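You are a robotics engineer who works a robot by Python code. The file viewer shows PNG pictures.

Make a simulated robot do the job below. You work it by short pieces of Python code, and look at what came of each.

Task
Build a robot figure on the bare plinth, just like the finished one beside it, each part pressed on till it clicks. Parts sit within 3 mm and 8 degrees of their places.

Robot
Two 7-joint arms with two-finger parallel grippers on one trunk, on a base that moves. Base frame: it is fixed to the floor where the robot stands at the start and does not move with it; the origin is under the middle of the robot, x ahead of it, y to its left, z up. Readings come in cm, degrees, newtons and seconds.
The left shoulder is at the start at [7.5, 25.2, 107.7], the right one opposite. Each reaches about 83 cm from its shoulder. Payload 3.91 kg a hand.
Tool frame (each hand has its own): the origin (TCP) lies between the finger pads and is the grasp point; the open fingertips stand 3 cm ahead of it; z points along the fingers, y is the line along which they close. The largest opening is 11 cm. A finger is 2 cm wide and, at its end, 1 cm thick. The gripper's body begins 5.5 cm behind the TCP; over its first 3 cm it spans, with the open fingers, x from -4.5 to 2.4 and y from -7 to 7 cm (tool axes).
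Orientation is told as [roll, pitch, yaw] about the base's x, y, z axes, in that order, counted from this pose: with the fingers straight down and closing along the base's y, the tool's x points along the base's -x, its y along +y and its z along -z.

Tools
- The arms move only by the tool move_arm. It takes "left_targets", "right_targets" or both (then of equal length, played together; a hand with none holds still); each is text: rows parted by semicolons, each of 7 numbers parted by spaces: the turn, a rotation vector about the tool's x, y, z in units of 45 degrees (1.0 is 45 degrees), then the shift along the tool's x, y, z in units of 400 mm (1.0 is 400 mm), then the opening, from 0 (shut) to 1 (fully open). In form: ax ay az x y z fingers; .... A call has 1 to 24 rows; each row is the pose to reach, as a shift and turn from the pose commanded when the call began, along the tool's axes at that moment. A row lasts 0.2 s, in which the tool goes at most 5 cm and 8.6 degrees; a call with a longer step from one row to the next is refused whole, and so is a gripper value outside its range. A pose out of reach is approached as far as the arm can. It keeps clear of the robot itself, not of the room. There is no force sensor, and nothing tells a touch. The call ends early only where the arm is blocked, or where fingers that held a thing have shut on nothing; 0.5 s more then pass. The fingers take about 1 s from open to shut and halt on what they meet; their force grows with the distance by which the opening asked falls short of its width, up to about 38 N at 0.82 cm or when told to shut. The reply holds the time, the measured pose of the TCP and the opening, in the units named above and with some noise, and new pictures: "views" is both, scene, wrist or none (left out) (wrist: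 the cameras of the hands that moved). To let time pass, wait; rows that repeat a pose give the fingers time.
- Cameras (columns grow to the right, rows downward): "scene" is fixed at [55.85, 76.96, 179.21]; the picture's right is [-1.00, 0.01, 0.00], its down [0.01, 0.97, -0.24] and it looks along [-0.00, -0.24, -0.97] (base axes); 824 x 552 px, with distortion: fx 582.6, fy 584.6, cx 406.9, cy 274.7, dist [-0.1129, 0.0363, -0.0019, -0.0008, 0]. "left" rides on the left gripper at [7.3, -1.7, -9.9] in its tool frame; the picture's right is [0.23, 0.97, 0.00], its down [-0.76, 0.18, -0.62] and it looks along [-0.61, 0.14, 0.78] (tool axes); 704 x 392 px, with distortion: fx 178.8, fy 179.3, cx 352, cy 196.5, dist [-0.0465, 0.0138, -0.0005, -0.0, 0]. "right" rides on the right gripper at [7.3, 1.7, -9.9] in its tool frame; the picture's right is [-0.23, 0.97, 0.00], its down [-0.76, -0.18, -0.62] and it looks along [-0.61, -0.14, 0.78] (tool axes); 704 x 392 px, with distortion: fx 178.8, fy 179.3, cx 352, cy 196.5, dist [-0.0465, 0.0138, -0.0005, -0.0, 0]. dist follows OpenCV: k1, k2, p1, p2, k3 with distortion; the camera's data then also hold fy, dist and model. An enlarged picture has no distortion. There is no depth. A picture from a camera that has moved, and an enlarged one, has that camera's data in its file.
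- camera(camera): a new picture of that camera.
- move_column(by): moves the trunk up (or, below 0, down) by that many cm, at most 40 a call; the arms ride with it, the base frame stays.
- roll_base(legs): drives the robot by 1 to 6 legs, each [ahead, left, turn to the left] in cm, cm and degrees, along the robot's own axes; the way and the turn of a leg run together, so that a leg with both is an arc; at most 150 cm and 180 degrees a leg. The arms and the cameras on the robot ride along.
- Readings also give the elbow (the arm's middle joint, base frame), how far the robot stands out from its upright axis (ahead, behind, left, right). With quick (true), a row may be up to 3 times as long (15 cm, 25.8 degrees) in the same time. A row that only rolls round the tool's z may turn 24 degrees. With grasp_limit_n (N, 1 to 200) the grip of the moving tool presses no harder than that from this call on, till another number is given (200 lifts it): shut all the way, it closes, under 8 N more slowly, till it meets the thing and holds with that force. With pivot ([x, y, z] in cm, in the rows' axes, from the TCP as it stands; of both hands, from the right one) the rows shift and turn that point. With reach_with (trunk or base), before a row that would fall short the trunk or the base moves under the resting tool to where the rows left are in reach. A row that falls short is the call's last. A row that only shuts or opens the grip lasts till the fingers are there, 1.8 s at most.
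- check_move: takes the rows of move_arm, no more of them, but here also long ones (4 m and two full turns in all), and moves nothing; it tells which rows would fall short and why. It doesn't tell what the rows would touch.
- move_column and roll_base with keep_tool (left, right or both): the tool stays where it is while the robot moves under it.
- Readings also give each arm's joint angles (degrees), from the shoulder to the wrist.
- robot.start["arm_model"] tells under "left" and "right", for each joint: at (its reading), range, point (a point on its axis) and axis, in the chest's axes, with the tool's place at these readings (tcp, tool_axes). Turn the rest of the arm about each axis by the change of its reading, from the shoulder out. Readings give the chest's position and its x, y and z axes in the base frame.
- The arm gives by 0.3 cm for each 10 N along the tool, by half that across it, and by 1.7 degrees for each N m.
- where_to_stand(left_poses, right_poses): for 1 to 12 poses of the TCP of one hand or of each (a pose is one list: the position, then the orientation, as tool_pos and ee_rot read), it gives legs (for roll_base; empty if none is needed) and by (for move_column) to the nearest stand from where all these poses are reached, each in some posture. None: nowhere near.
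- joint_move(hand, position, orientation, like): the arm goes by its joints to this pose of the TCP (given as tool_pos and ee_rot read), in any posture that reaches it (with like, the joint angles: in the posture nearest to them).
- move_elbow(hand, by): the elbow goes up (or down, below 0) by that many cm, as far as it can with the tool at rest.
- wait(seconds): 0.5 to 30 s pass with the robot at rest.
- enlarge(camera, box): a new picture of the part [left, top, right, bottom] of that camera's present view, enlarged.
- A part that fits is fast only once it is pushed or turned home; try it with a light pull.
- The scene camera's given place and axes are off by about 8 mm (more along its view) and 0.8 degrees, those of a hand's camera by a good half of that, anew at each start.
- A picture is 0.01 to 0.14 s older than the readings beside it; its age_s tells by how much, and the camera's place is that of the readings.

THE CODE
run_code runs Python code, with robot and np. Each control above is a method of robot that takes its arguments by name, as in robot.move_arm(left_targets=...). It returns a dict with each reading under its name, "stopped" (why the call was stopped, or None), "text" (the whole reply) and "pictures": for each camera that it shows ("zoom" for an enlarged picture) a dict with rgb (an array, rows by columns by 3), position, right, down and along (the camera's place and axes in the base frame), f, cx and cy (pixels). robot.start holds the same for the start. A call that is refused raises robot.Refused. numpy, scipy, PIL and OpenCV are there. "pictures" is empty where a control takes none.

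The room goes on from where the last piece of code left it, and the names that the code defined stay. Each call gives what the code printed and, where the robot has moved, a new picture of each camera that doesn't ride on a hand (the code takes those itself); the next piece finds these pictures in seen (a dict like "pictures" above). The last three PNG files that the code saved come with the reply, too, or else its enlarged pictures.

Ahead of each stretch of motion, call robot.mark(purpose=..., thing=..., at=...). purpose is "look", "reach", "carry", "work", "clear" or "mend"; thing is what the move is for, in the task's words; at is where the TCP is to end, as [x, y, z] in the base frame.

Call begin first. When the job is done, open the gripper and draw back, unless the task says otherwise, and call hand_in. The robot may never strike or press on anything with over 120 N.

Request:
begin()

```text
The code runs in /workdir/runs/start0.
time: 0.0
left_tool_pos: [36.64, 40.75, 111.36]
left_ee_rot: [0.0, 0.0, 0.0]
left_finger_gap: 10.99
left_joint angles: [34.5, 118.8, 19.8, 113.6, 125.8, -97.2, 30.3]
left_elbow: [9.53, 54.14, 125.05]
right_tool_pos: [47.04, 2.28, 110.03]
right_ee_rot: [0.1, 0.0, 0.0]
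right_finger_gap: 11.02
right_joint angles: [137.8, 5.4, -73.7, 80.6, -75.9, 109.7, -100.0]
right_elbow: [39.13, -25.27, 118.41]
trunk travel left (down, up): [-34.1, 17.3]
robot x, y, heading: [-0.05, -0.45, 0.3]
stands out: [51.6, 30.8, 61.9, 32.4]
chest position: [5.68, -0.13, 108.76]
chest axes: [[0.8544, 0.0, -0.5197], [0.0, 1.0, 0.0], [0.5197, 0.0, 0.8544]]
at 0 s; pictures: scene
```

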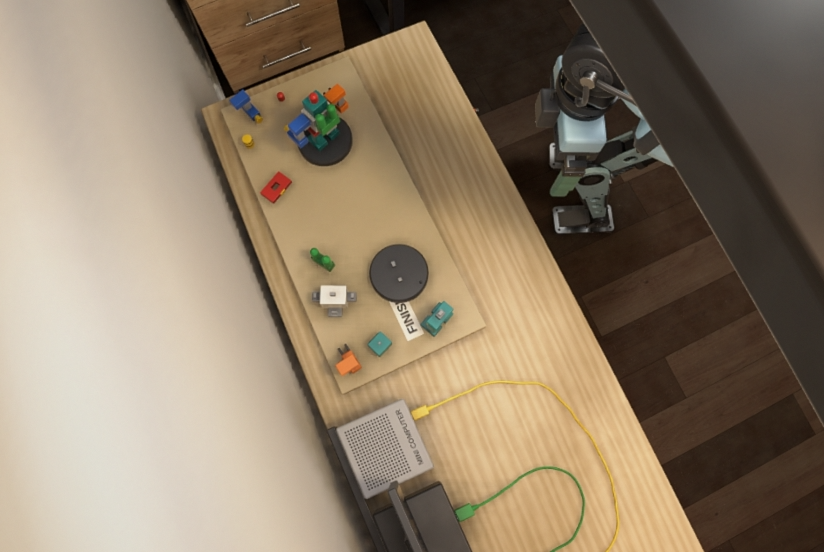

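```python
print(robot.start['text'])
print(robot.start.keys())
print(robot.start['arm_model'])
from PIL import Image
def sv(p,name,s=1):
    im=Image.fromarray(p['rgb'] if isinstance(p,dict) else p)
    if s!=1: im=im.resize((int(im.width*s),int(im.height*s)),Image.LANCZOS)
    im.save(name)
r=robot.enlarge(camera='scene',box=[200,40,400,220]); z1=r['pictures']['zoom']; print({k:v for k,v in z1.items() if k!='rgb'}, z1['rgb'].shape)
r=robot.enlarge(camera='scene',box=[290,220,490,400]); z2=r['pictures']['zoom']
r=robot.enlarge(camera='scene',box=[270,70,370,170]); z3=r['pictures']['zoom']
print(r['text'])
print({k:v for k,v in robot.start['pictures']['scene'].items() if k!='rgb'})
```

```text
time: 0.0
left_tool_pos: [36.64, 40.75, 111.36]
left_ee_rot: [0.0, 0.0, 0.0]
left_finger_gap: 10.99
left_joint angles: [34.5, 118.8, 19.8, 113.6, 125.8, -97.2, 30.3]
left_elbow: [9.53, 54.14, 125.05]
right_tool_pos: [47.04, 2.28, 110.03]
right_ee_rot: [0.1, 0.0, 0.0]
right_finger_gap: 11.02
right_joint angles: [137.8, 5.4, -73.7, 80.6, -75.9, 109.7, -100.0]
right_elbow: [39.13, -25.27, 118.41]
trunk travel left (down, up): [-34.1, 17.3]
robot x, y, heading: [-0.05, -0.45, 0.3]
stands out: [51.6, 30.8, 61.9, 32.4]
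chest position: [5.68, -0.13, 108.76]
chest axes: [[0.8544, 0.0, -0.5197], [0.0, 1.0, 0.0], [0.5197, 0.0, 0.8544]]
dict_keys(['stopped', 'text', 'time', 'left_tool_pos', 'left_ee_rot', 'left_finger_gap', 'left_joint angles', 'left_elbow', 'right_tool_pos', 'right_ee_rot', 'right_finger_gap', 'right_joint angles', 'right_elbow', 'trunk travel left (down, up)', 'robot x, y, heading', 'stands out', 'chest position', 'chest axes', 'pictures', 'arm_model'])
{'left': {'at': [34.48, 118.81, 19.76, 113.63, 125.79, -97.22, 30.31], 'range': [[-66.0, 170.0], [-23.0, 147.0], [-147.0, 147.0], [2.0, 144.0], [-164.0, 164.0], [-115.0, 115.0], [-172.0, 172.0]], 'point': [[2.0, 18.2, 0.0], [2.0, 25.2, 0.0], [-0.72, 33.95, 3.97], [-5.25, 53.87, 15.55], [1.28, 51.16, 23.01], [15.2, 40.71, 34.55], [18.06, 40.71, 29.85]], 'axis': [[0.0, -1.0, 0.0], [0.8243, 0.0, 0.5661], [0.2728, -0.8762, -0.3972], [0.7456, 0.4535, -0.4883], [-0.6664, 0.5005, -0.5526], [-0.431, -0.8634, -0.2623], [-0.5198, 0.0, 0.8543]], 'slides': [False, False, False, False, False, False, False], 'tcp': [25.08, 40.71, 18.32], 'tool_axes': [[-0.8543, -0.0002, -0.5198], [-0.0002, 1.0, -0.0001], [0.5198, 0.0, -0.8543]]}, 'right': {'at': [137.78, 5.39, -73.71, 80.61, -75.88, 109.65, -99.96], 'range': [[-66.0, 170.0], [-23.0, 147.0], [-147.0, 147.0], [2.0, 144.0], [-164.0, 164.0], [-115.0, 115.0], [-172.0, 172.0]], 'point': [[2.0, -18.2, 0.0], [2.0, -25.2, 0.0], [8.68, -26.14, 7.36], [23.83, -25.46, 25.3], [25.52, -17.09, 31.02], [24.77, 2.29, 38.79], [27.64, 2.29, 34.09]], 'axis': [[0.0, -1.0, 0.0], [0.7405, 0.0, -0.672], [0.6691, -0.094, 0.7372], [-0.7285, -0.2792, 0.6256], [-0.0359, 0.9275, 0.3722], [-0.8411, 0.173, -0.5124], [0.5203, 0.0002, -0.854]], 'slides': [False, False, False, False, False, False, False], 'tcp': [34.66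, 2.29, 22.57], 'tool_axes': [[-0.854, 0.0001, -0.5203], [0.0, 1.0, 0.0002], [0.5203, 0.0002, -0.854]]}}
{'position': array([ 55.85,  76.96, 179.21]), 'right': array([-1.    ,  0.0083,  0.    ]), 'down': array([ 0.008 ,  0.9704, -0.2412]), 'along': array([-0.002 , -0.2412, -0.9705]), 'f': 1721.1, 'cx': 736.5, 'cy': 710.3, 'age_s': 0.097} (549, 824, 3)
5.34 times; it has an f, cx and cy of its own
{'position': array([ 55.85,  76.96, 179.21]), 'right': array([-1.    ,  0.0083,  0.    ]), 'down': array([ 0.008 ,  0.9704, -0.2412]), 'along': array([-0.002 , -0.2412, -0.9705]), 'f': 582.6, 'cx': 406.9, 'cy': 274.7, 'fy': 584.6, 'dist': array([-0.1129,  0.0363, -0.0019, -0.0008,  0.    ]), 'model': 'radial', 'age_s': 0.097}
at 0 s; pictures: 002_zoom.png, 003_zoom.png, 004_zoom.png
```

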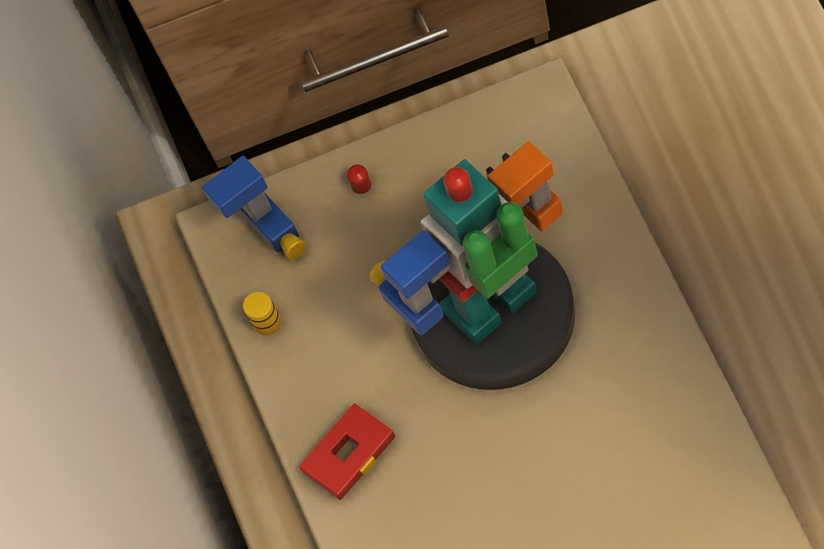

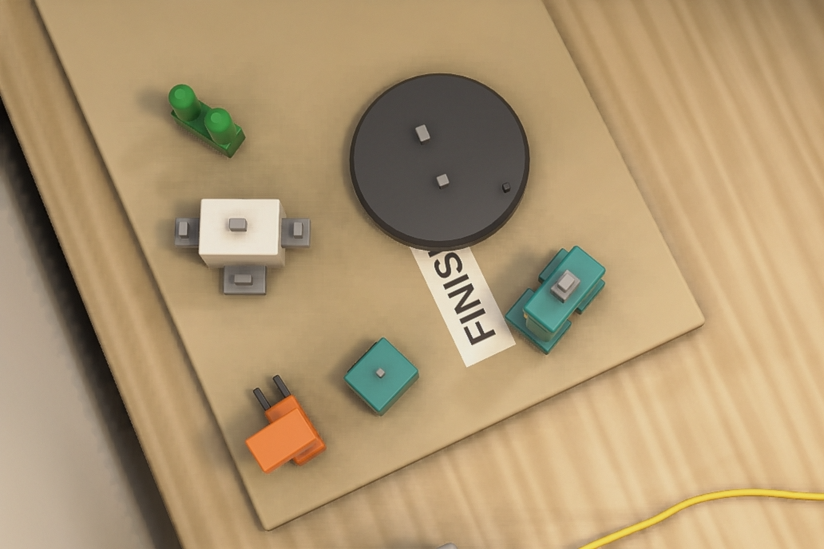

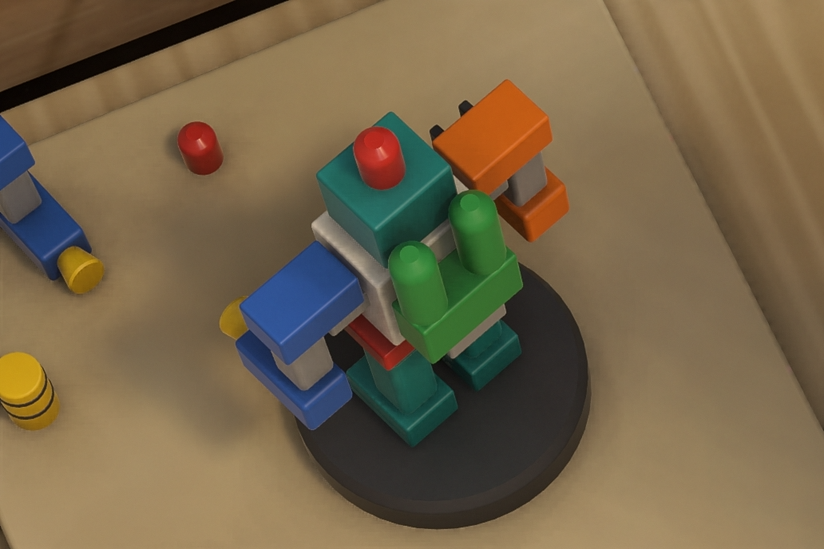

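```python
def zoom(cam,cx,cy,w,h=None):
    if h is None: h=w*2/3
    r=robot.enlarge(camera=cam,box=[int(cx-w/2),int(cy-h/2),int(cx+w/2),int(cy+h/2)])
    return r['pictures']['zoom']
Z={}
Z['plinth']=zoom('scene',400,273,110)
Z['legs']=zoom('scene',438,318,66)
Z['torso']=zoom('scene',334,298,66)
```

```text
at 0 s; pictures: 005_zoom.png, 006_zoom.png, 007_zoom.png
```

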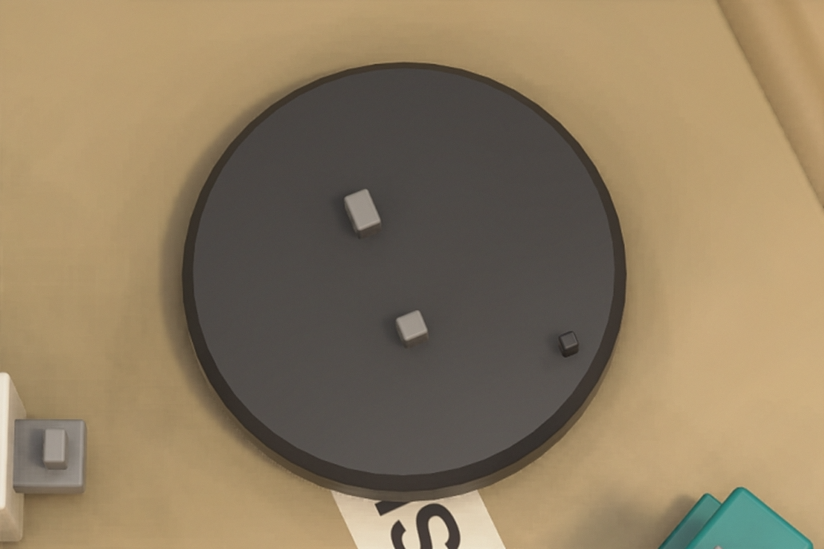

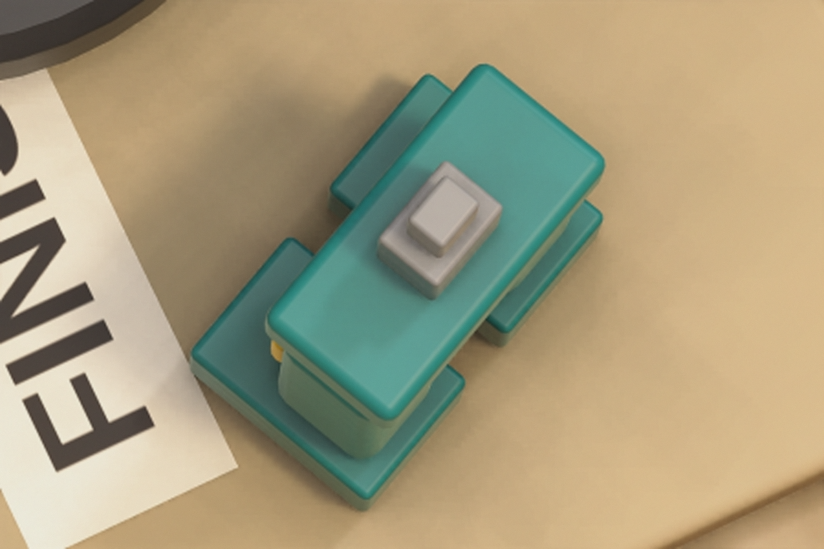

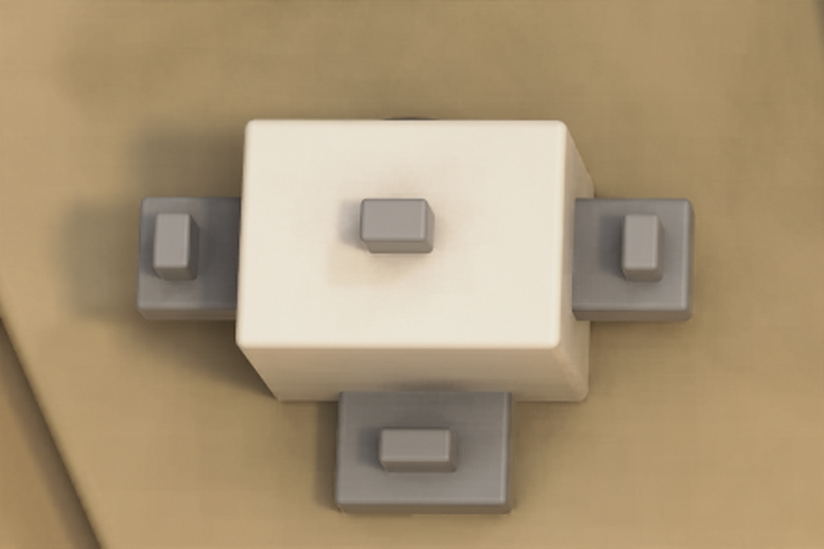

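```python
Z['ho']=zoom('scene',362,352,84)
Z['bp']=zoom('scene',322,258,54)
Z['blue']=zoom('scene',258,118,102)
```

```text
at 0 s; pictures: 008_zoom.png, 009_zoom.png, 010_zoom.png
```

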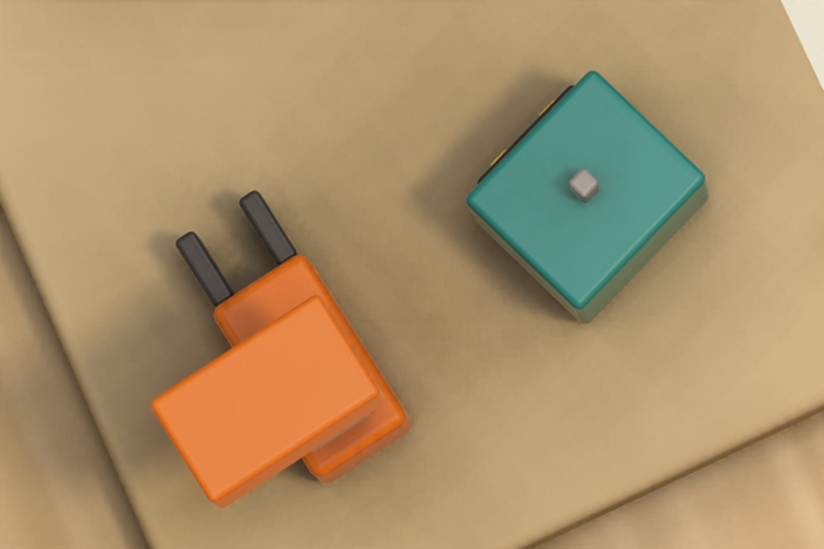

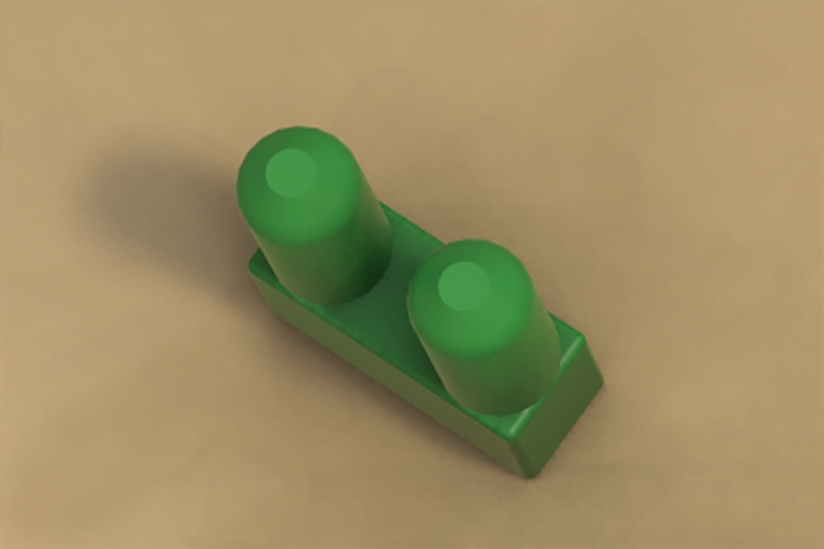

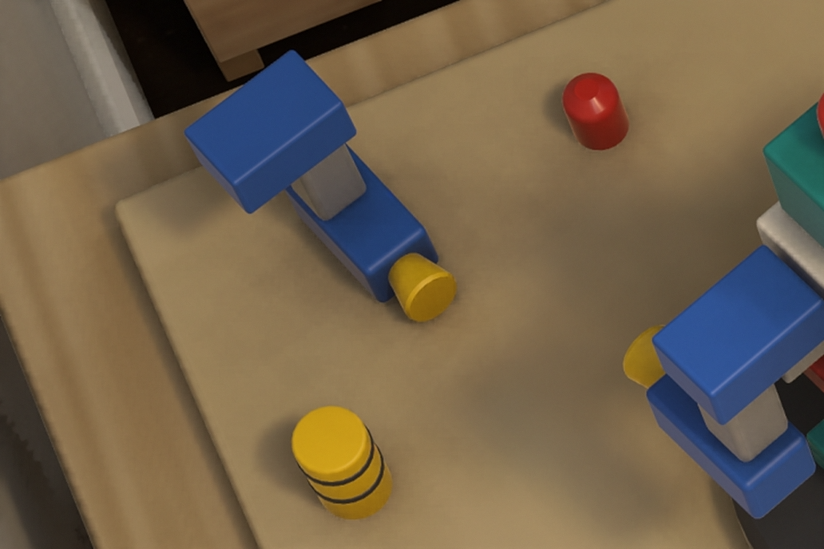

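```python
Z['belt']=zoom('scene',276,187,60)
sv(Z['belt'],'belt.png')
L0=robot.camera(camera='left')['pictures']['left']; R0=robot.camera(camera='right')['pictures']['right']
sv(L0,'l.png',2); sv(R0,'r.png',2)
print({k:v for k,v in L0.items() if k!='rgb'})
```

```text
{'position': array([ 29.36,  39.09, 121.22]), 'right': array([-0.227 ,  0.9739,  0.0014]), 'down': array([0.7612, 0.1765, 0.6241]), 'along': array([ 0.6076,  0.1428, -0.7814]), 'f': 178.8, 'cx': 352.0, 'cy': 196.5, 'fy': 179.3, 'dist': array([-0.0465,  0.0138, -0.0005, -0.    ,  0.    ]), 'model': 'radial', 'age_s': 0.042}
at 0 s; pictures: belt.png, l.png, r.png
```

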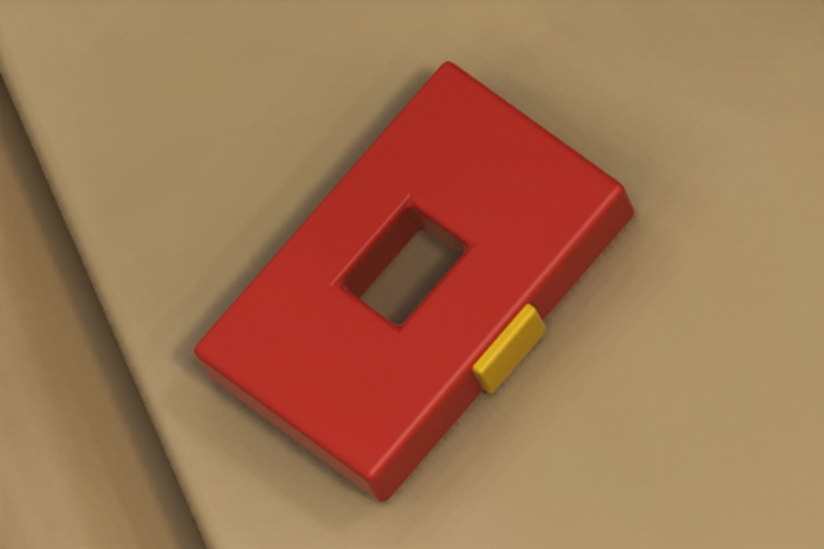

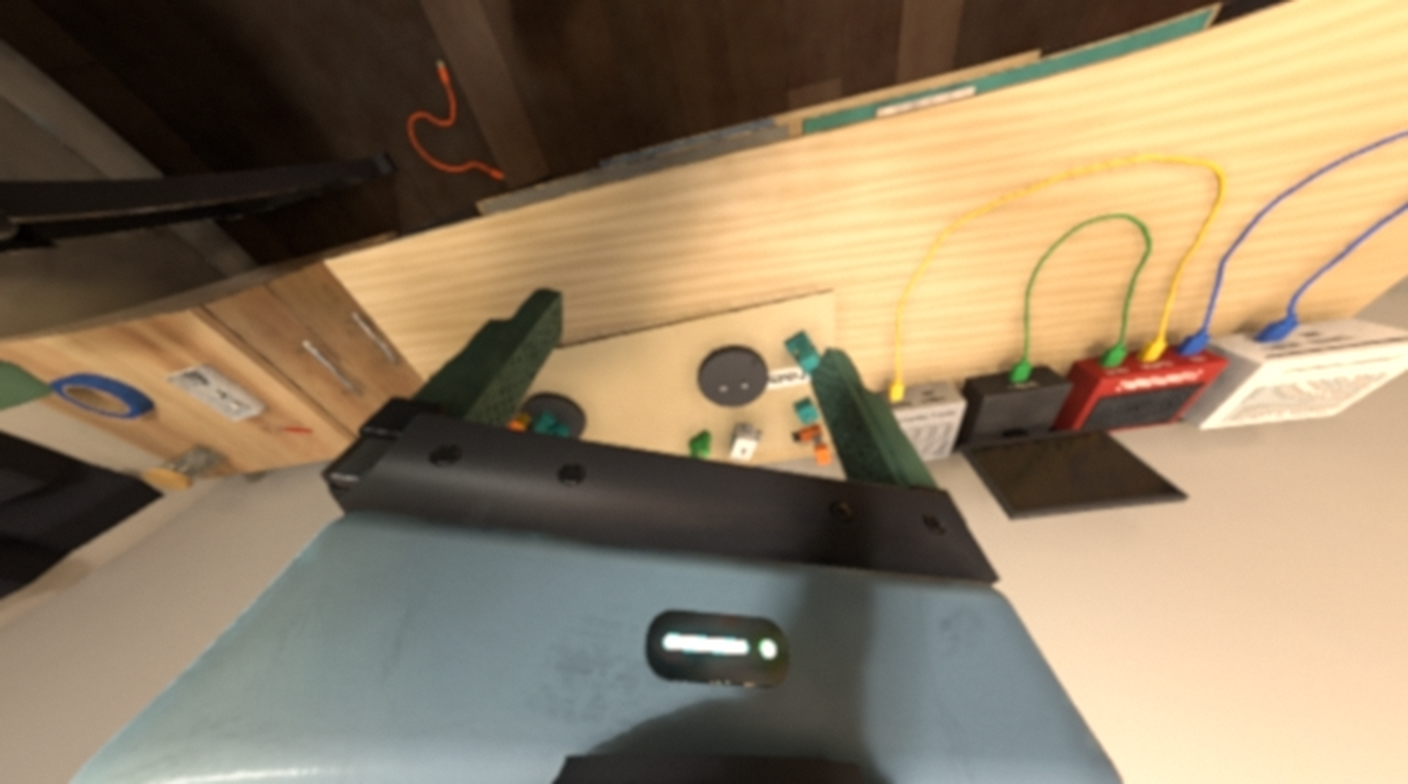

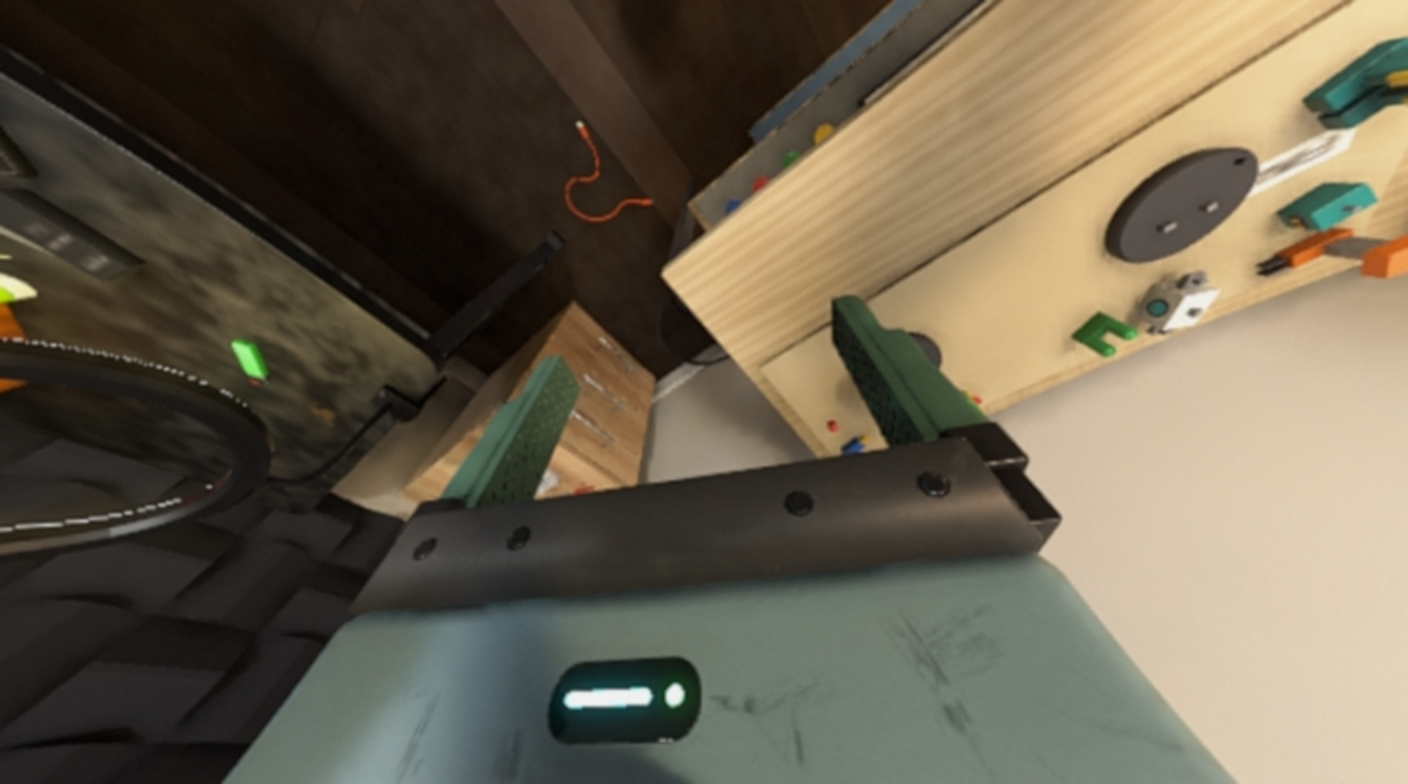

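```python
Z['L0a']=zoom('left',382,198,110)
Z['R0a']=zoom('right',590,125,130)
Z['R0b']=zoom('right',655,80,98,140)
for k in ['L0a','R0a','R0b']: print({kk:v for kk,v in Z[k].items() if kk!='rgb'},Z[k]['rgb'].shape)
```

```text
{'position': array([ 29.36,  39.09, 121.22]), 'right': array([-0.227 ,  0.9739,  0.0014]), 'down': array([0.7612, 0.1765, 0.6241]), 'along': array([ 0.6076,  0.1428, -0.7814]), 'f': 948.4, 'cx': 190.1, 'cy': 189.7, 'age_s': 0.042} (390, 704, 3)
{'position': array([ 39.68,   3.92, 119.85]), 'right': array([ 0.228 ,  0.9736, -0.0015]), 'down': array([ 0.7624, -0.1776,  0.6223]), 'along': array([ 0.6056, -0.143 , -0.7828]), 'f': 767.8, 'cx': -693.3, 'cy': 513.3, 'age_s': 0.039} (390, 704, 3)
{'position': array([ 39.68,   3.92, 119.85]), 'right': array([ 0.228 ,  0.9736, -0.0015]), 'down': array([ 0.7624, -0.1776,  0.6223]), 'along': array([ 0.6056, -0.143 , -0.7828]), 'f': 490.6, 'cx': -472.5, 'cy': 513.9, 'age_s': 0.039} (390, 704, 3)
at 0 s; pictures: 014_zoom.png, 015_zoom.png, 016_zoom.png
```

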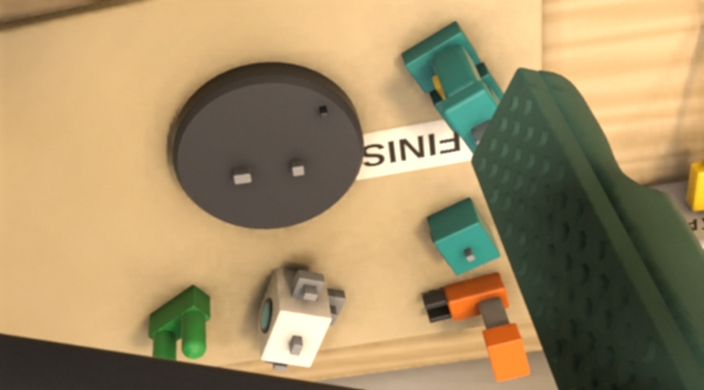

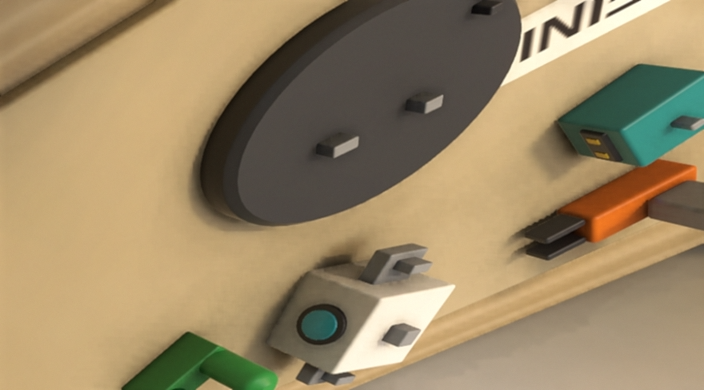

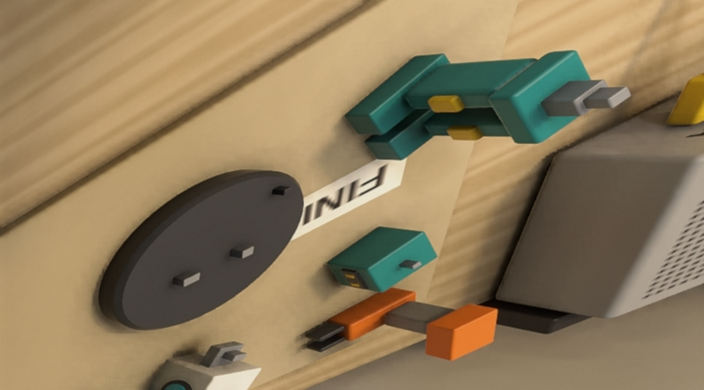

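```python
import cv2
from scipy.spatial.transform import Rotation as Rot
from scipy.optimize import least_squares
np.set_printoptions(precision=3,suppress=True,linewidth=160)
def camR(p):
    M=np.array([p['right'],p['down'],p['along']],float).T
    u,s,vt=np.linalg.svd(M); return u@vt
def ray0(p,uv):
    u,v=uv
    if 'dist' in p:
        K=np.array([[p['f'],0,p['cx']],[0,p['fy'],p['cy']],[0,0,1]])
        x,y=cv2.undistortPoints(np.array([[[u,v]]],float),K,np.array(p['dist']))[0,0]
    else: x,y=(u-p['cx'])/p['f'],(v-p['cy'])/p['f']
    d=camR(p)@np.array([x,y,1]); return np.array(p['position'],float),d/np.linalg.norm(d)
def tri0(obs):
    A=np.zeros((3,3));b=np.zeros(3);rs=[]
    for p,uv in obs:
        o,d=ray0(p,uv);M=np.eye(3)-np.outer(d,d);A+=M;b+=M@o;rs.append((o,M))
    X=np.linalg.solve(A,b);return X,np.array([np.linalg.norm(M@(X-o)) for o,M in rs])
def onz0(p,uv,z):
    o,d=ray0(p,uv);return o+d*(z-o[2])/d[2]
for a,b,c in [((362,209),(242,179),(345,147)),((411,326),(298,171),(433,104)),((568,340),(323,112),(493,8))]:
    print(tri0([(Z['plinth'],a),(Z['L0a'],b),(Z['R0a'],c)]))
print('torso peg',tri0([(Z['torso'],(395,219)),(Z['L0a'],(295,349)),(Z['R0a'],(409,337))]))
print('head peg',tri0([(Z['ho'],(583,183)),(Z['L0a'],(470,257)),(Z['R0b'],(416,264))]))
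print('legs peg',tri0([(Z['legs'],(443,212)),(Z['R0b'],(619,97))]))
print('foot corner',tri0([(Z['legs'],(429,74)),(Z['L0a'],(406,64)),(Z['R0b'],(364,137))]))
```

```text
(array([59.007, 49.628, 80.655]), array([1.282, 0.74 , 0.61 ]))
(array([57.859, 52.475, 80.596]), array([1.253, 0.763, 0.567]))
(array([54.181, 52.785, 80.296]), array([1.232, 0.796, 0.574]))
torso peg (array([69.149, 55.43 , 82.94 ]), array([1.152, 0.618, 0.605]))
head peg (array([61.243, 63.713, 81.226]), array([1.074, 0.708, 0.464]))
legs peg (array([50.952, 60.07 , 86.   ]), array([0.722, 0.722]))
foot corner (array([51.349, 56.325, 79.562]), array([1.548, 0.735, 1.303]))
at 0 s; pictures: none, as the robot has not moved
```

```python
S0=robot.start['pictures']['scene']
for n,uv in dict(deskFR=(425,21),deskF2=(705,551),deskBR=(202,108),deskB2=(328,425),matFR=(347,54),matFL=(485,326),matBL=(343,393),matBR=(221,108),plinth=(399,273),ref=(325,140),legs=(438,320),torso=(335,300),head=(380,344),orange=(348,360),bp=(323,261),belt=(276,187),barrel=(249,144),blue=(252,113),ant=(281,99)).items():
    print(n,onz0(S0,uv,78))
a=zoom('scene',680,200,288,400)
b=zoom('scene',590,140,180,200)
Z['grip0']=b
c=zoom('scene',320,125,110,100); Z['ref']=c
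```

```text
deskFR [51.47  -1.531 78.   ]
deskF2 [  5.861 100.042  78.   ]
deskBR [95.716 17.79  78.   ]
deskB2 [69.255 77.931 78.   ]
matFR [67.284  6.21  78.   ]
matFL [41.988 61.184 78.   ]
matBL [66.768 72.559 78.   ]
matBR [91.884 17.9   78.   ]
plinth [57.054 51.481 78.   ]
ref [71.083 25.232 78.   ]
legs [50.239 60.033 78.   ]
torso [68.435 56.313 78.   ]
head [60.43 64.17 78.  ]
orange [65.977 66.916 78.   ]
bp [70.756 49.147 78.   ]
belt [80.017 34.748 78.   ]
barrel [85.74  25.808 78.   ]
blue [85.611 19.16  78.   ]
ant [80.054 16.209 78.   ]
at 0 s; pictures: 017_zoom.png, 018_zoom.png, 019_zoom.png
```

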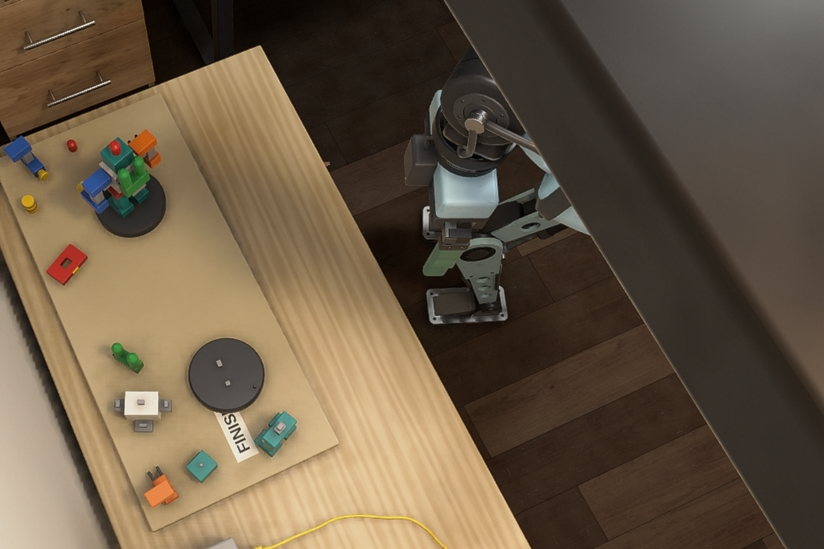

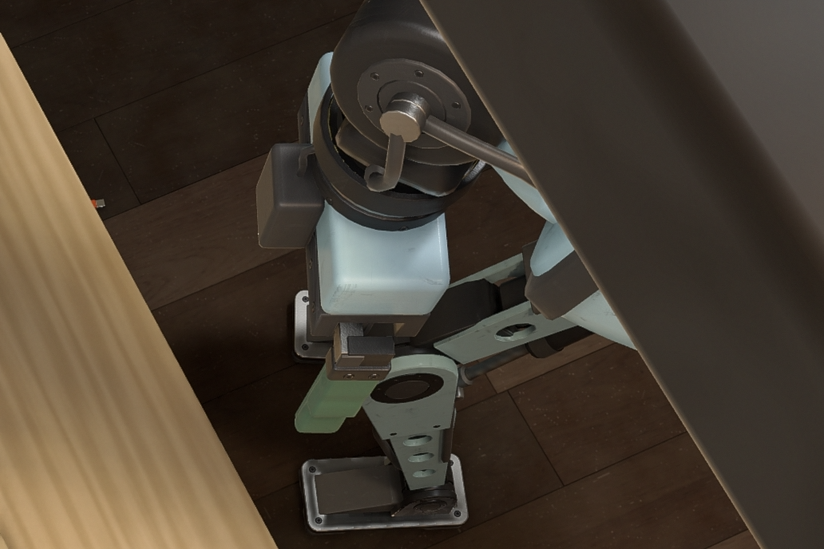

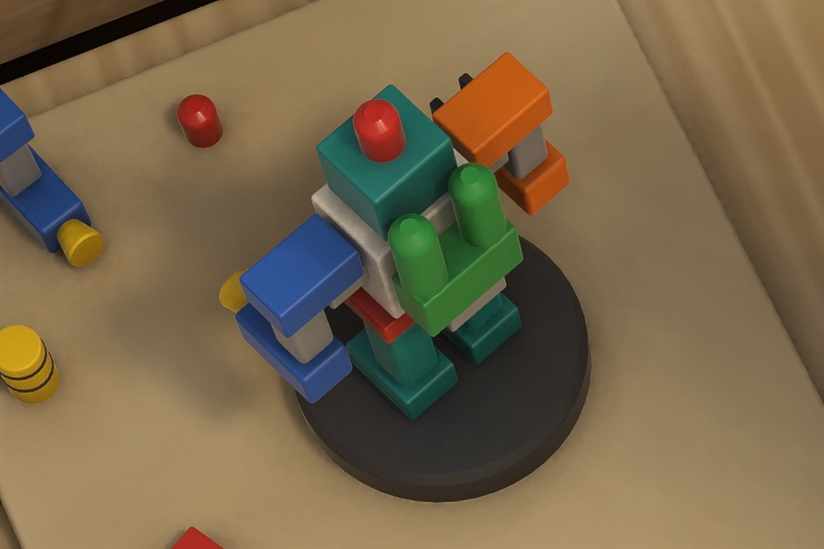

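```python
import time,os
print(os.cpu_count())
TH=np.radians(24.3)
U=np.array([np.cos(TH),np.sin(TH),0]);V=np.array([-np.sin(TH),np.cos(TH),0])
def uv(X): return np.array([X@U,X@V,X[2]])
print('foot',onz0(S0,(553,208),1),onz0(S0,(613,232),1))
for a,b in [((441,65),(581,125)),((500,175),(648,202)),((411,125),(568,190))]:
    X,r=tri0([(L0,np.array(a)/2),(R0,np.array(b)/2)]);print('cable',X,r,uv(X),uv(onz0(L0,np.array(a)/2,0.3)),uv(onz0(R0,np.array(b)/2,0.3)))
print('cable end scene',uv(onz0(S0,(477,110),0.3)))
X,r=tri0([(L0,np.array((326,261))/2),(R0,np.array((663,273))/2),(S0,(425,21))]);print('desk corner',X,r,uv(X))
print('wall floor', uv(onz0(R0,np.array((690,378))/2,0)))
print('black leg', uv(onz0(R0,np.array((556,240))/2,3)),uv(onz0(L0,np.array((385,165))/2,3)))
Z['pc']=zoom('scene',410,470,200,160)
Z['L0pc']=zoom('left',510,215,200,110)
Z['R0under']=zoom('right',380,70,220,130)
for i in range(4):
    r=robot.camera(camera='left');print(r['text'],r['pictures']['left']['position'],r['pictures']['left']['along'])
```

```text
2
foot [ 7.478 10.68   1.   ] [-11.826  18.984   1.   ]
cable [ 34.265 -29.837  -1.799] [0.316 0.316] [ 18.951 -41.294  -1.799] [ 19.673 -40.202   0.3  ] [ 18.964 -40.775   0.3  ]
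cable [ 57.407 -18.269  -3.585] [0.268 0.268] [ 44.803 -40.274  -3.585] [ 44.999 -38.331   0.3  ] [ 44.324 -39.37    0.3  ]
cable [ 48.577 -39.349   0.912] [0.855 0.855] [ 28.081 -55.853   0.912] [ 28.866 -56.302   0.3  ] [ 27.173 -56.015   0.3  ]
cable end scene [ 17.694 -35.869   0.3  ]
desk corner [52.717 -3.277 77.583] [0.76  1.274 1.715] [ 46.698 -24.68   77.583]
wall floor [103.465 -70.659   0.   ]
black leg [ 34.268 -69.101   3.   ] [ 35.702 -68.3     3.   ]
taken [ 29.36  39.09 121.22] [ 0.608  0.143 -0.781]
taken [ 29.36  39.09 121.22] [ 0.608  0.143 -0.781]
taken [ 29.36  39.09 121.22] [ 0.608  0.143 -0.781]
taken [ 29.36  39.09 121.22] [ 0.608  0.143 -0.781]
at 0 s; pictures: 020_zoom.png, 021_zoom.png, 022_zoom.png
```

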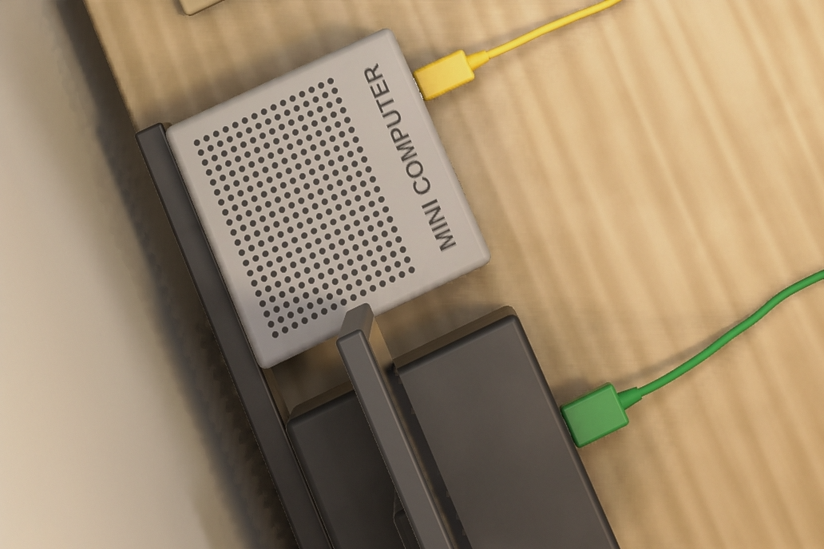

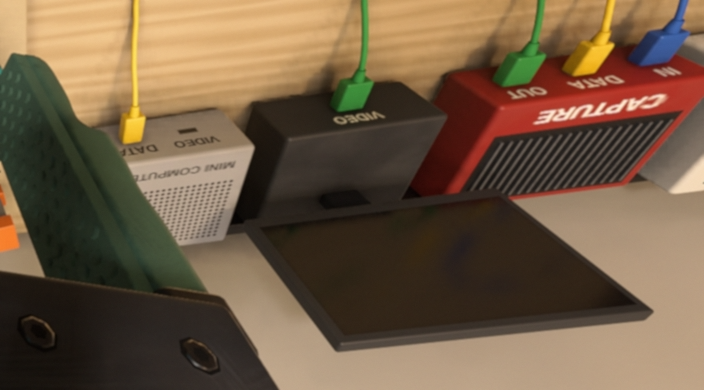

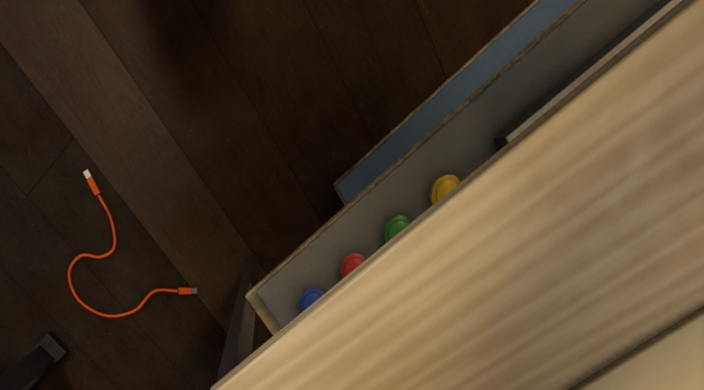

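```python
X,r=tri0([(Z['pc'],(358,331)),(Z['L0pc'],(338,345))]);print('monitor top',X,r,uv(X))
X,r=tri0([(Z['pc'],(488,262)),(Z['L0pc'],(252,147))]);print('pc top',X,r,uv(X))
print('pc other',uv(onz0(Z['pc'],(388,36),X[2])),uv(onz0(Z['pc'],(168,130),X[2])))
for z in [30,35,40,45,50]: print('knee',onz0(Z['grip0'],(365,385),z))
for z in [20,40,50,60]: print('shelf',uv(onz0(Z['R0under'],(248,292),z)),uv(onz0(Z['R0under'],(335,187),z)),uv(onz0(L0,(239,101),z)))
def P(u,v,z): return u*U+v*V+np.array([0,0,z])
def pose(u,v,z,yaw): return [float(round(x,2)) for x in P(u,v,z)]+[0,0,yaw+24.3]
Lp=[pose(70.4,34,87,90),pose(73,23.4,89,0),pose(85.5,23.2,83,60),pose(81.4,33.6,82,20),pose(87.6,33.8,85,0),pose(84.7,15.7,82,0),pose(73,23.4,104,0)]
Rp=[pose(87.2,-1.2,81,0),pose(88.7,-11.7,82,0),pose(85.9,-17.7,85,0),pose(79.6,-18.1,82,0),pose(73,23.4,104,0),pose(73,27,96,60),pose(69,26,83,0)]
r=robot.where_to_stand(left_poses=Lp,right_poses=Rp);print(r['text'])
```

```text
monitor top [58.195 85.848 97.077] [0.644 0.644] [88.367 54.294 97.077]
pc top [52.347 84.399 82.043] [0.768 0.768] [82.441 55.38  82.043]
pc other [81.936 44.274 82.043] [93.645 43.847 82.043]
knee [ 8.188 12.773 30.   ]
knee [ 9.785 14.924 35.   ]
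knee [11.382 17.075 40.   ]
knee [12.979 19.226 45.   ]
knee [14.576 21.377 50.   ]
shelf [ 49.783 -26.713  20.   ] [46.609 -6.6   20.   ] [ 48.973 -37.107  20.   ]
shelf [ 47.378 -23.917  40.   ] [44.84  -7.833 40.   ] [ 47.762 -25.123  40.   ]
shelf [ 46.176 -22.519  50.   ] [43.956 -8.45  50.   ] [ 47.157 -19.131  50.   ]
shelf [ 44.973 -21.122  60.   ] [43.071 -9.066 60.   ] [ 46.551 -13.139  60.   ]
legs: None
by: None
at 0 s; pictures: scene
```

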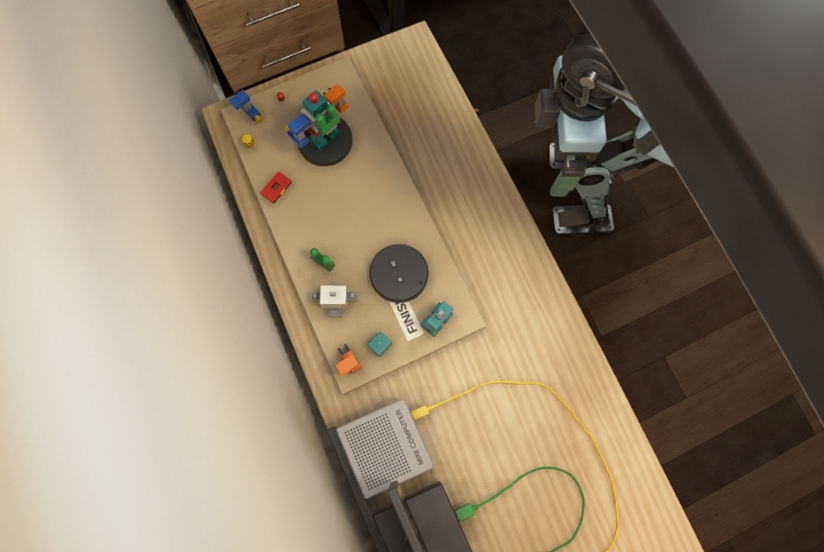

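```python
for nm,kw in [('L',dict(left_poses=Lp)),('R',dict(right_poses=Rp)),('Rpick',dict(right_poses=Rp[:4])),('Rplace',dict(right_poses=Rp[4:])),('L+belt',dict(left_poses=Lp,right_poses=[Rp[0],Rp[4]]))]:
    r=robot.where_to_stand(**kw);print(nm,r['text'].replace('\n',' '))
for p in Lp: print(p,robot.where_to_stand(left_poses=[p])['text'].replace('\n',' '))
for p in Rp: print(p,robot.where_to_stand(right_poses=[p])['text'].replace('\n',' '))
AM=robot.start['arm_model']
def fk(hand,q,full=False):
    m=AM[hand];R=np.eye(3);t=np.zeros(3);pts=[];axs=[]
    for i in range(7):
        a=np.array(m['axis'][i]);a=a/np.linalg.norm(a);p=np.array(m['point'][i])
        pts.append(R@p+t);axs.append(R@a)
        Ri=cv2.Rodrigues(a*np.radians(q[i]-m['at'][i]))[0]
        t=R@(p-Ri@p)+t;R=R@Ri
    T=R@np.array(m['tcp'])+t;Rt=R@np.array(m['tool_axes']).T
    return (T,Rt,np.array(pts),np.array(axs)) if full else (T,Rt)
st=robot.start
Cp=np.array(st['chest position']);CR=np.array(st['chest axes']).T
for h in ['left','right']:
    T,Rt,pts,axs=fk(h,st[h+'_joint angles'],True);print(Cp+CR@T,CR@Rt,Cp+pts@CR.T)
    print(fk(h,np.zeros(7),True))
```

```text
L legs: [[15.0, 7.5, 0.0], [0.0, 0.0, -15.0]] by: 0.0
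R legs: [[7.5, 22.5, 0.0], [0.0, 0.0, 60.0]] by: -10.0
Rpick legs: [[15.0, 7.5, 0.0], [0.0, 0.0, 60.0]] by: -10.0
Rplace legs: [[7.5, 15.0, 0.0], [0.0, 0.0, 60.0]] by: 0.0
L+belt legs: None by: None
[50.17, 59.96, 87.0, 0, 0, 114.3] legs: [[0.0, 7.5, 0.0]] by: 0.0
[56.9, 51.37, 89.0, 0, 0, 24.3] legs: [[7.5, 0.0, 0.0]] by: 0.0
[68.38, 56.33, 83.0, 0, 0, 84.3] legs: [[15.0, 7.5, 0.0]] by: -10.0
[60.36, 64.12, 82.0, 0, 0, 44.3] legs: [[15.0, 7.5, 0.0]] by: 0.0
[65.93, 66.85, 85.0, 0, 0, 24.3] legs: [[7.5, 22.5, 0.0], [0.0, 0.0, -15.0]] by: 0.0
[70.74, 49.16, 82.0, 0, 0, 24.3] legs: [[15.0, 7.5, 0.0]] by: 0.0
[56.9, 51.37, 104.0, 0, 0, 24.3] legs: [[7.5, 0.0, 0.0]] by: 0.0
[79.97, 34.79, 81.0, 0, 0, 24.3] legs: [[15.0, 7.5, 0.0], [0.0, 0.0, 60.0]] by: -10.0
[85.66, 25.84, 82.0, 0, 0, 24.3] legs: [[15.0, 7.5, 0.0], [0.0, 0.0, 60.0]] by: 0.0
[85.57, 19.22, 85.0, 0, 0, 24.3] legs: [[15.0, 7.5, 0.0], [0.0, 0.0, 60.0]] by: 0.0
[80.0, 16.26, 82.0, 0, 0, 24.3] legs: [[15.0, 7.5, 0.0], [0.0, 0.0, 30.0]] by: -10.0
[56.9, 51.37, 104.0, 0, 0, 24.3] legs: [[7.5, 15.0, 0.0], [0.0, 0.0, 60.0]] by: 0.0
[55.42, 54.65, 96.0, 0, 0, 84.3] legs: [[0.0, 37.5, 0.0], [0.0, 0.0, 30.0]] by: 0.0
[52.19, 52.09, 83.0, 0, 0, 24.3] legs: [[0.0, 30.0, 0.0], [0.0, 0.0, 30.0]] by: -10.0
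[ 36.644  40.573 111.413] [[-1.    -0.     0.002]
 [-0.     1.    -0.001]
 [-0.002 -0.001 -1.   ]] [[  7.389  18.07  107.721]
 [  7.389  25.07  107.721]
 [  7.126  33.821 112.525]
 [  9.269  53.742 124.772]
 [ 18.722  51.034 127.764]
 [ 36.61   40.586 130.415]
 [ 36.619  40.582 124.913]]
(array([  2.006,  25.199, -82.992]), array([[-1., -0.,  0.],
       [-0.,  1., -0.],
       [-0., -0., -1.]]), array([[  2.   ,  18.2  ,   0.   ],
       [  2.   ,  25.2  ,   0.   ],
       [  2.005,  25.2  ,  -9.986],
       [  5.003,  25.198, -33.276],
       [  2.004,  25.2  , -43.107],
       [  2.002,  25.202, -63.991],
       [  2.002,  25.201, -69.493]]), array([[ 0., -1.,  0.],
       [ 1.,  0., -0.],
       [ 0.,  0.,  1.],
       [ 0., -1.,  0.],
       [-0.,  0.,  1.],
       [ 0., -1.,  0.],
       [-0.,  0.,  1.]]))
[ 47.033   2.137 110.052] [[-1.    -0.     0.001]
 [-0.     1.    -0.   ]
 [-0.001 -0.    -1.   ]] [[  7.389 -18.33  107.721]
 [  7.389 -25.33  107.721]
 [ 16.92  -26.272 110.541]
 [ 39.185 -25.596 118.003]
 [ 43.603 -17.228 122.016]
 [ 47.003   2.149 129.051]
 [ 47.015   2.145 123.543]]
(array([  2.002, -25.218, -83.004]), array([[-1., -0., -0.],
       [-0.,  1., -0.],
       [ 0., -0., -1.]]), array([[  2.   , -18.2  ,   0.   ],
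       [  2.   , -25.2  ,   0.   ],
       [  1.999, -25.202,  -9.984],
       [  4.998, -25.2  , -33.283],
       [  2.   , -25.211, -43.113],
       [  2.002, -25.217, -64.006],
       [  2.002, -25.213, -69.513]]), array([[ 0., -1.,  0.],
       [-1.,  0.,  0.],
       [-0., -0., -1.],
       [ 0., -1.,  0.],
       [-0., -0., -1.],
       [ 0., -1.,  0.],
       [-0., -0., -1.]]))
at 0 s; pictures: scene
```

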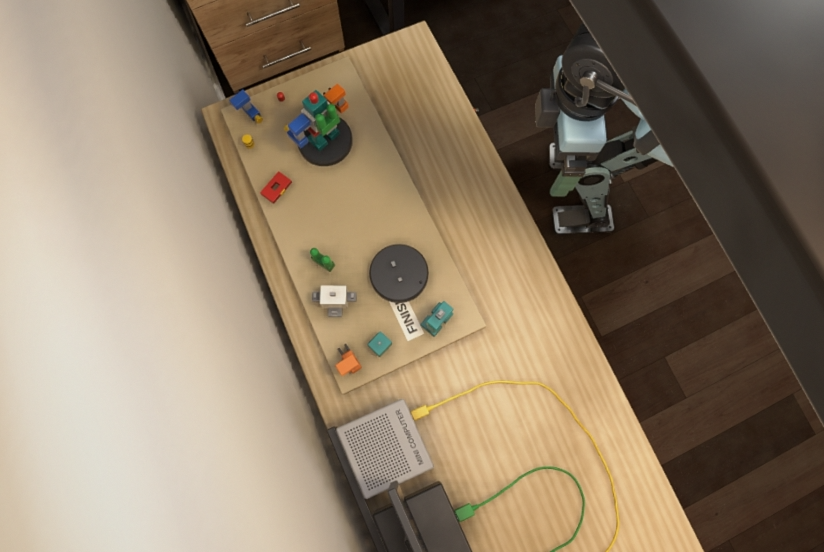

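```python
Z['L0ref']=zoom('left',272,207,64,36)
Z['R0ref']=zoom('right',445,195,110,70)
Z['wall']=zoom('scene',205,70,150,130)
```

```text
at 0 s; pictures: 049_zoom.png, 050_zoom.png, 051_zoom.png
```

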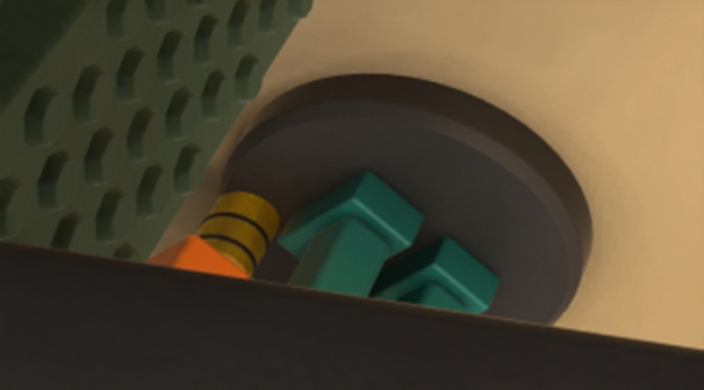

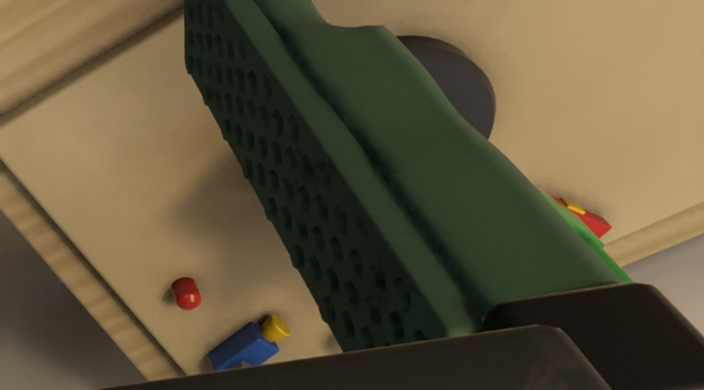

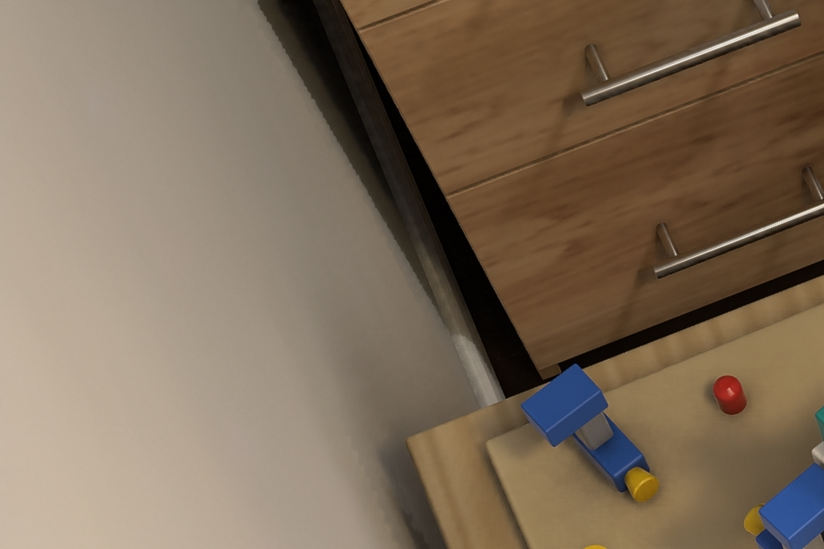

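```python
print('wall',uv(onz0(Z['wall'],(505,398),0)),uv(onz0(Z['wall'],(400,150),0)))
tgt=P(25,11,0)[:2]
th=np.radians(24.2)
d=tgt-np.array([0,-0.1])
c,s=np.cos(-th/2),np.sin(-th/2)
leg=np.array([[c,-s],[s,c]])@d/(np.sin(th/2)/(th/2))
print(leg)
robot.mark(purpose='reach',thing='the parts on the mat',at=[float(x) for x in P(72,13.3,110)])
r=robot.roll_base(legs=[[float(leg[0]),float(leg[1]),24.2]]);print(r['text']);ST=r
```

```text
wall [ 95.015 -77.361   0.   ] [  94.893 -104.705    0.   ]
[22.297 16.253]
time: 6.3
left_tool_pos: [36.56, 66.89, 111.31]
left_ee_rot: [0.0, 0.0, 19.6]
left_finger_gap: 10.99
left_joint angles: [34.5, 118.8, 19.8, 113.6, 125.8, -97.2, 30.3]
left_elbow: [6.58, 70.26, 124.62]
right_tool_pos: [59.33, 34.31, 110.01]
right_ee_rot: [0.0, 0.0, 19.6]
right_finger_gap: 11.02
right_joint angles: [137.8, 5.4, -73.7, 80.6, -75.9, 109.7, -100.0]
right_elbow: [61.39, 5.62, 118.16]
trunk travel left (down, up): [-34.1, 17.3]
robot x, y, heading: [15.97, 16.58, 19.7]
stands out: [51.6, 30.8, 61.9, 32.4]
chest position: [21.03, 18.17, 108.73]
chest axes: [[0.8047, 0.2869, -0.5197], [-0.3358, 0.9419, 0.0], [0.4895, 0.1745, 0.8544]]
stopped in leg 1: the robot was blocked (the scanner: something stands in the base's way); the commanded pose is now the measured one
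at 6 s; pictures: scene
```

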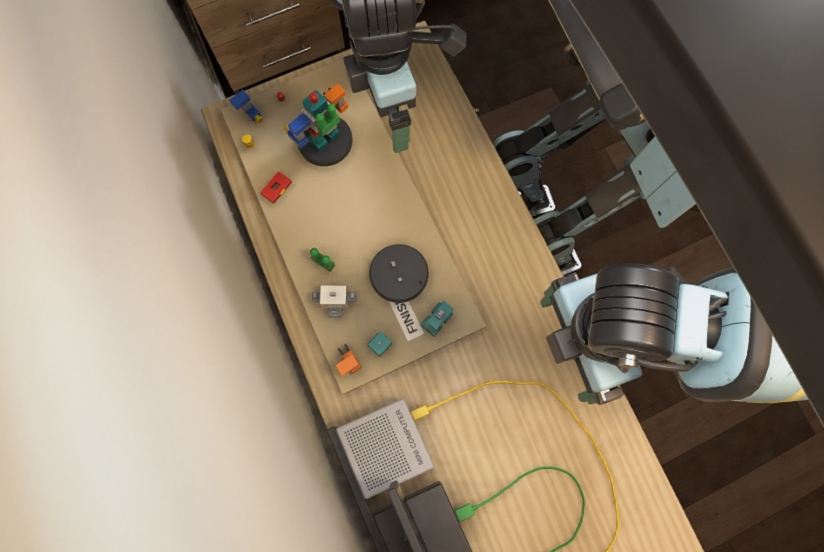

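```python
L1=robot.camera(camera='left')['pictures']['left']; R1=robot.camera(camera='right')['pictures']['right']
sv(L1,'l.png',2); sv(R1,'r.png',2)
Z['grip1']=zoom('scene',600,335,150,160); sv(Z['grip1'],'g.png')
Z['grip1r']=zoom('scene',400,80,150,160)
S1=seen['scene']; ST1=ST
```

```text
at 6 s; pictures: l.png, r.png, g.png
```

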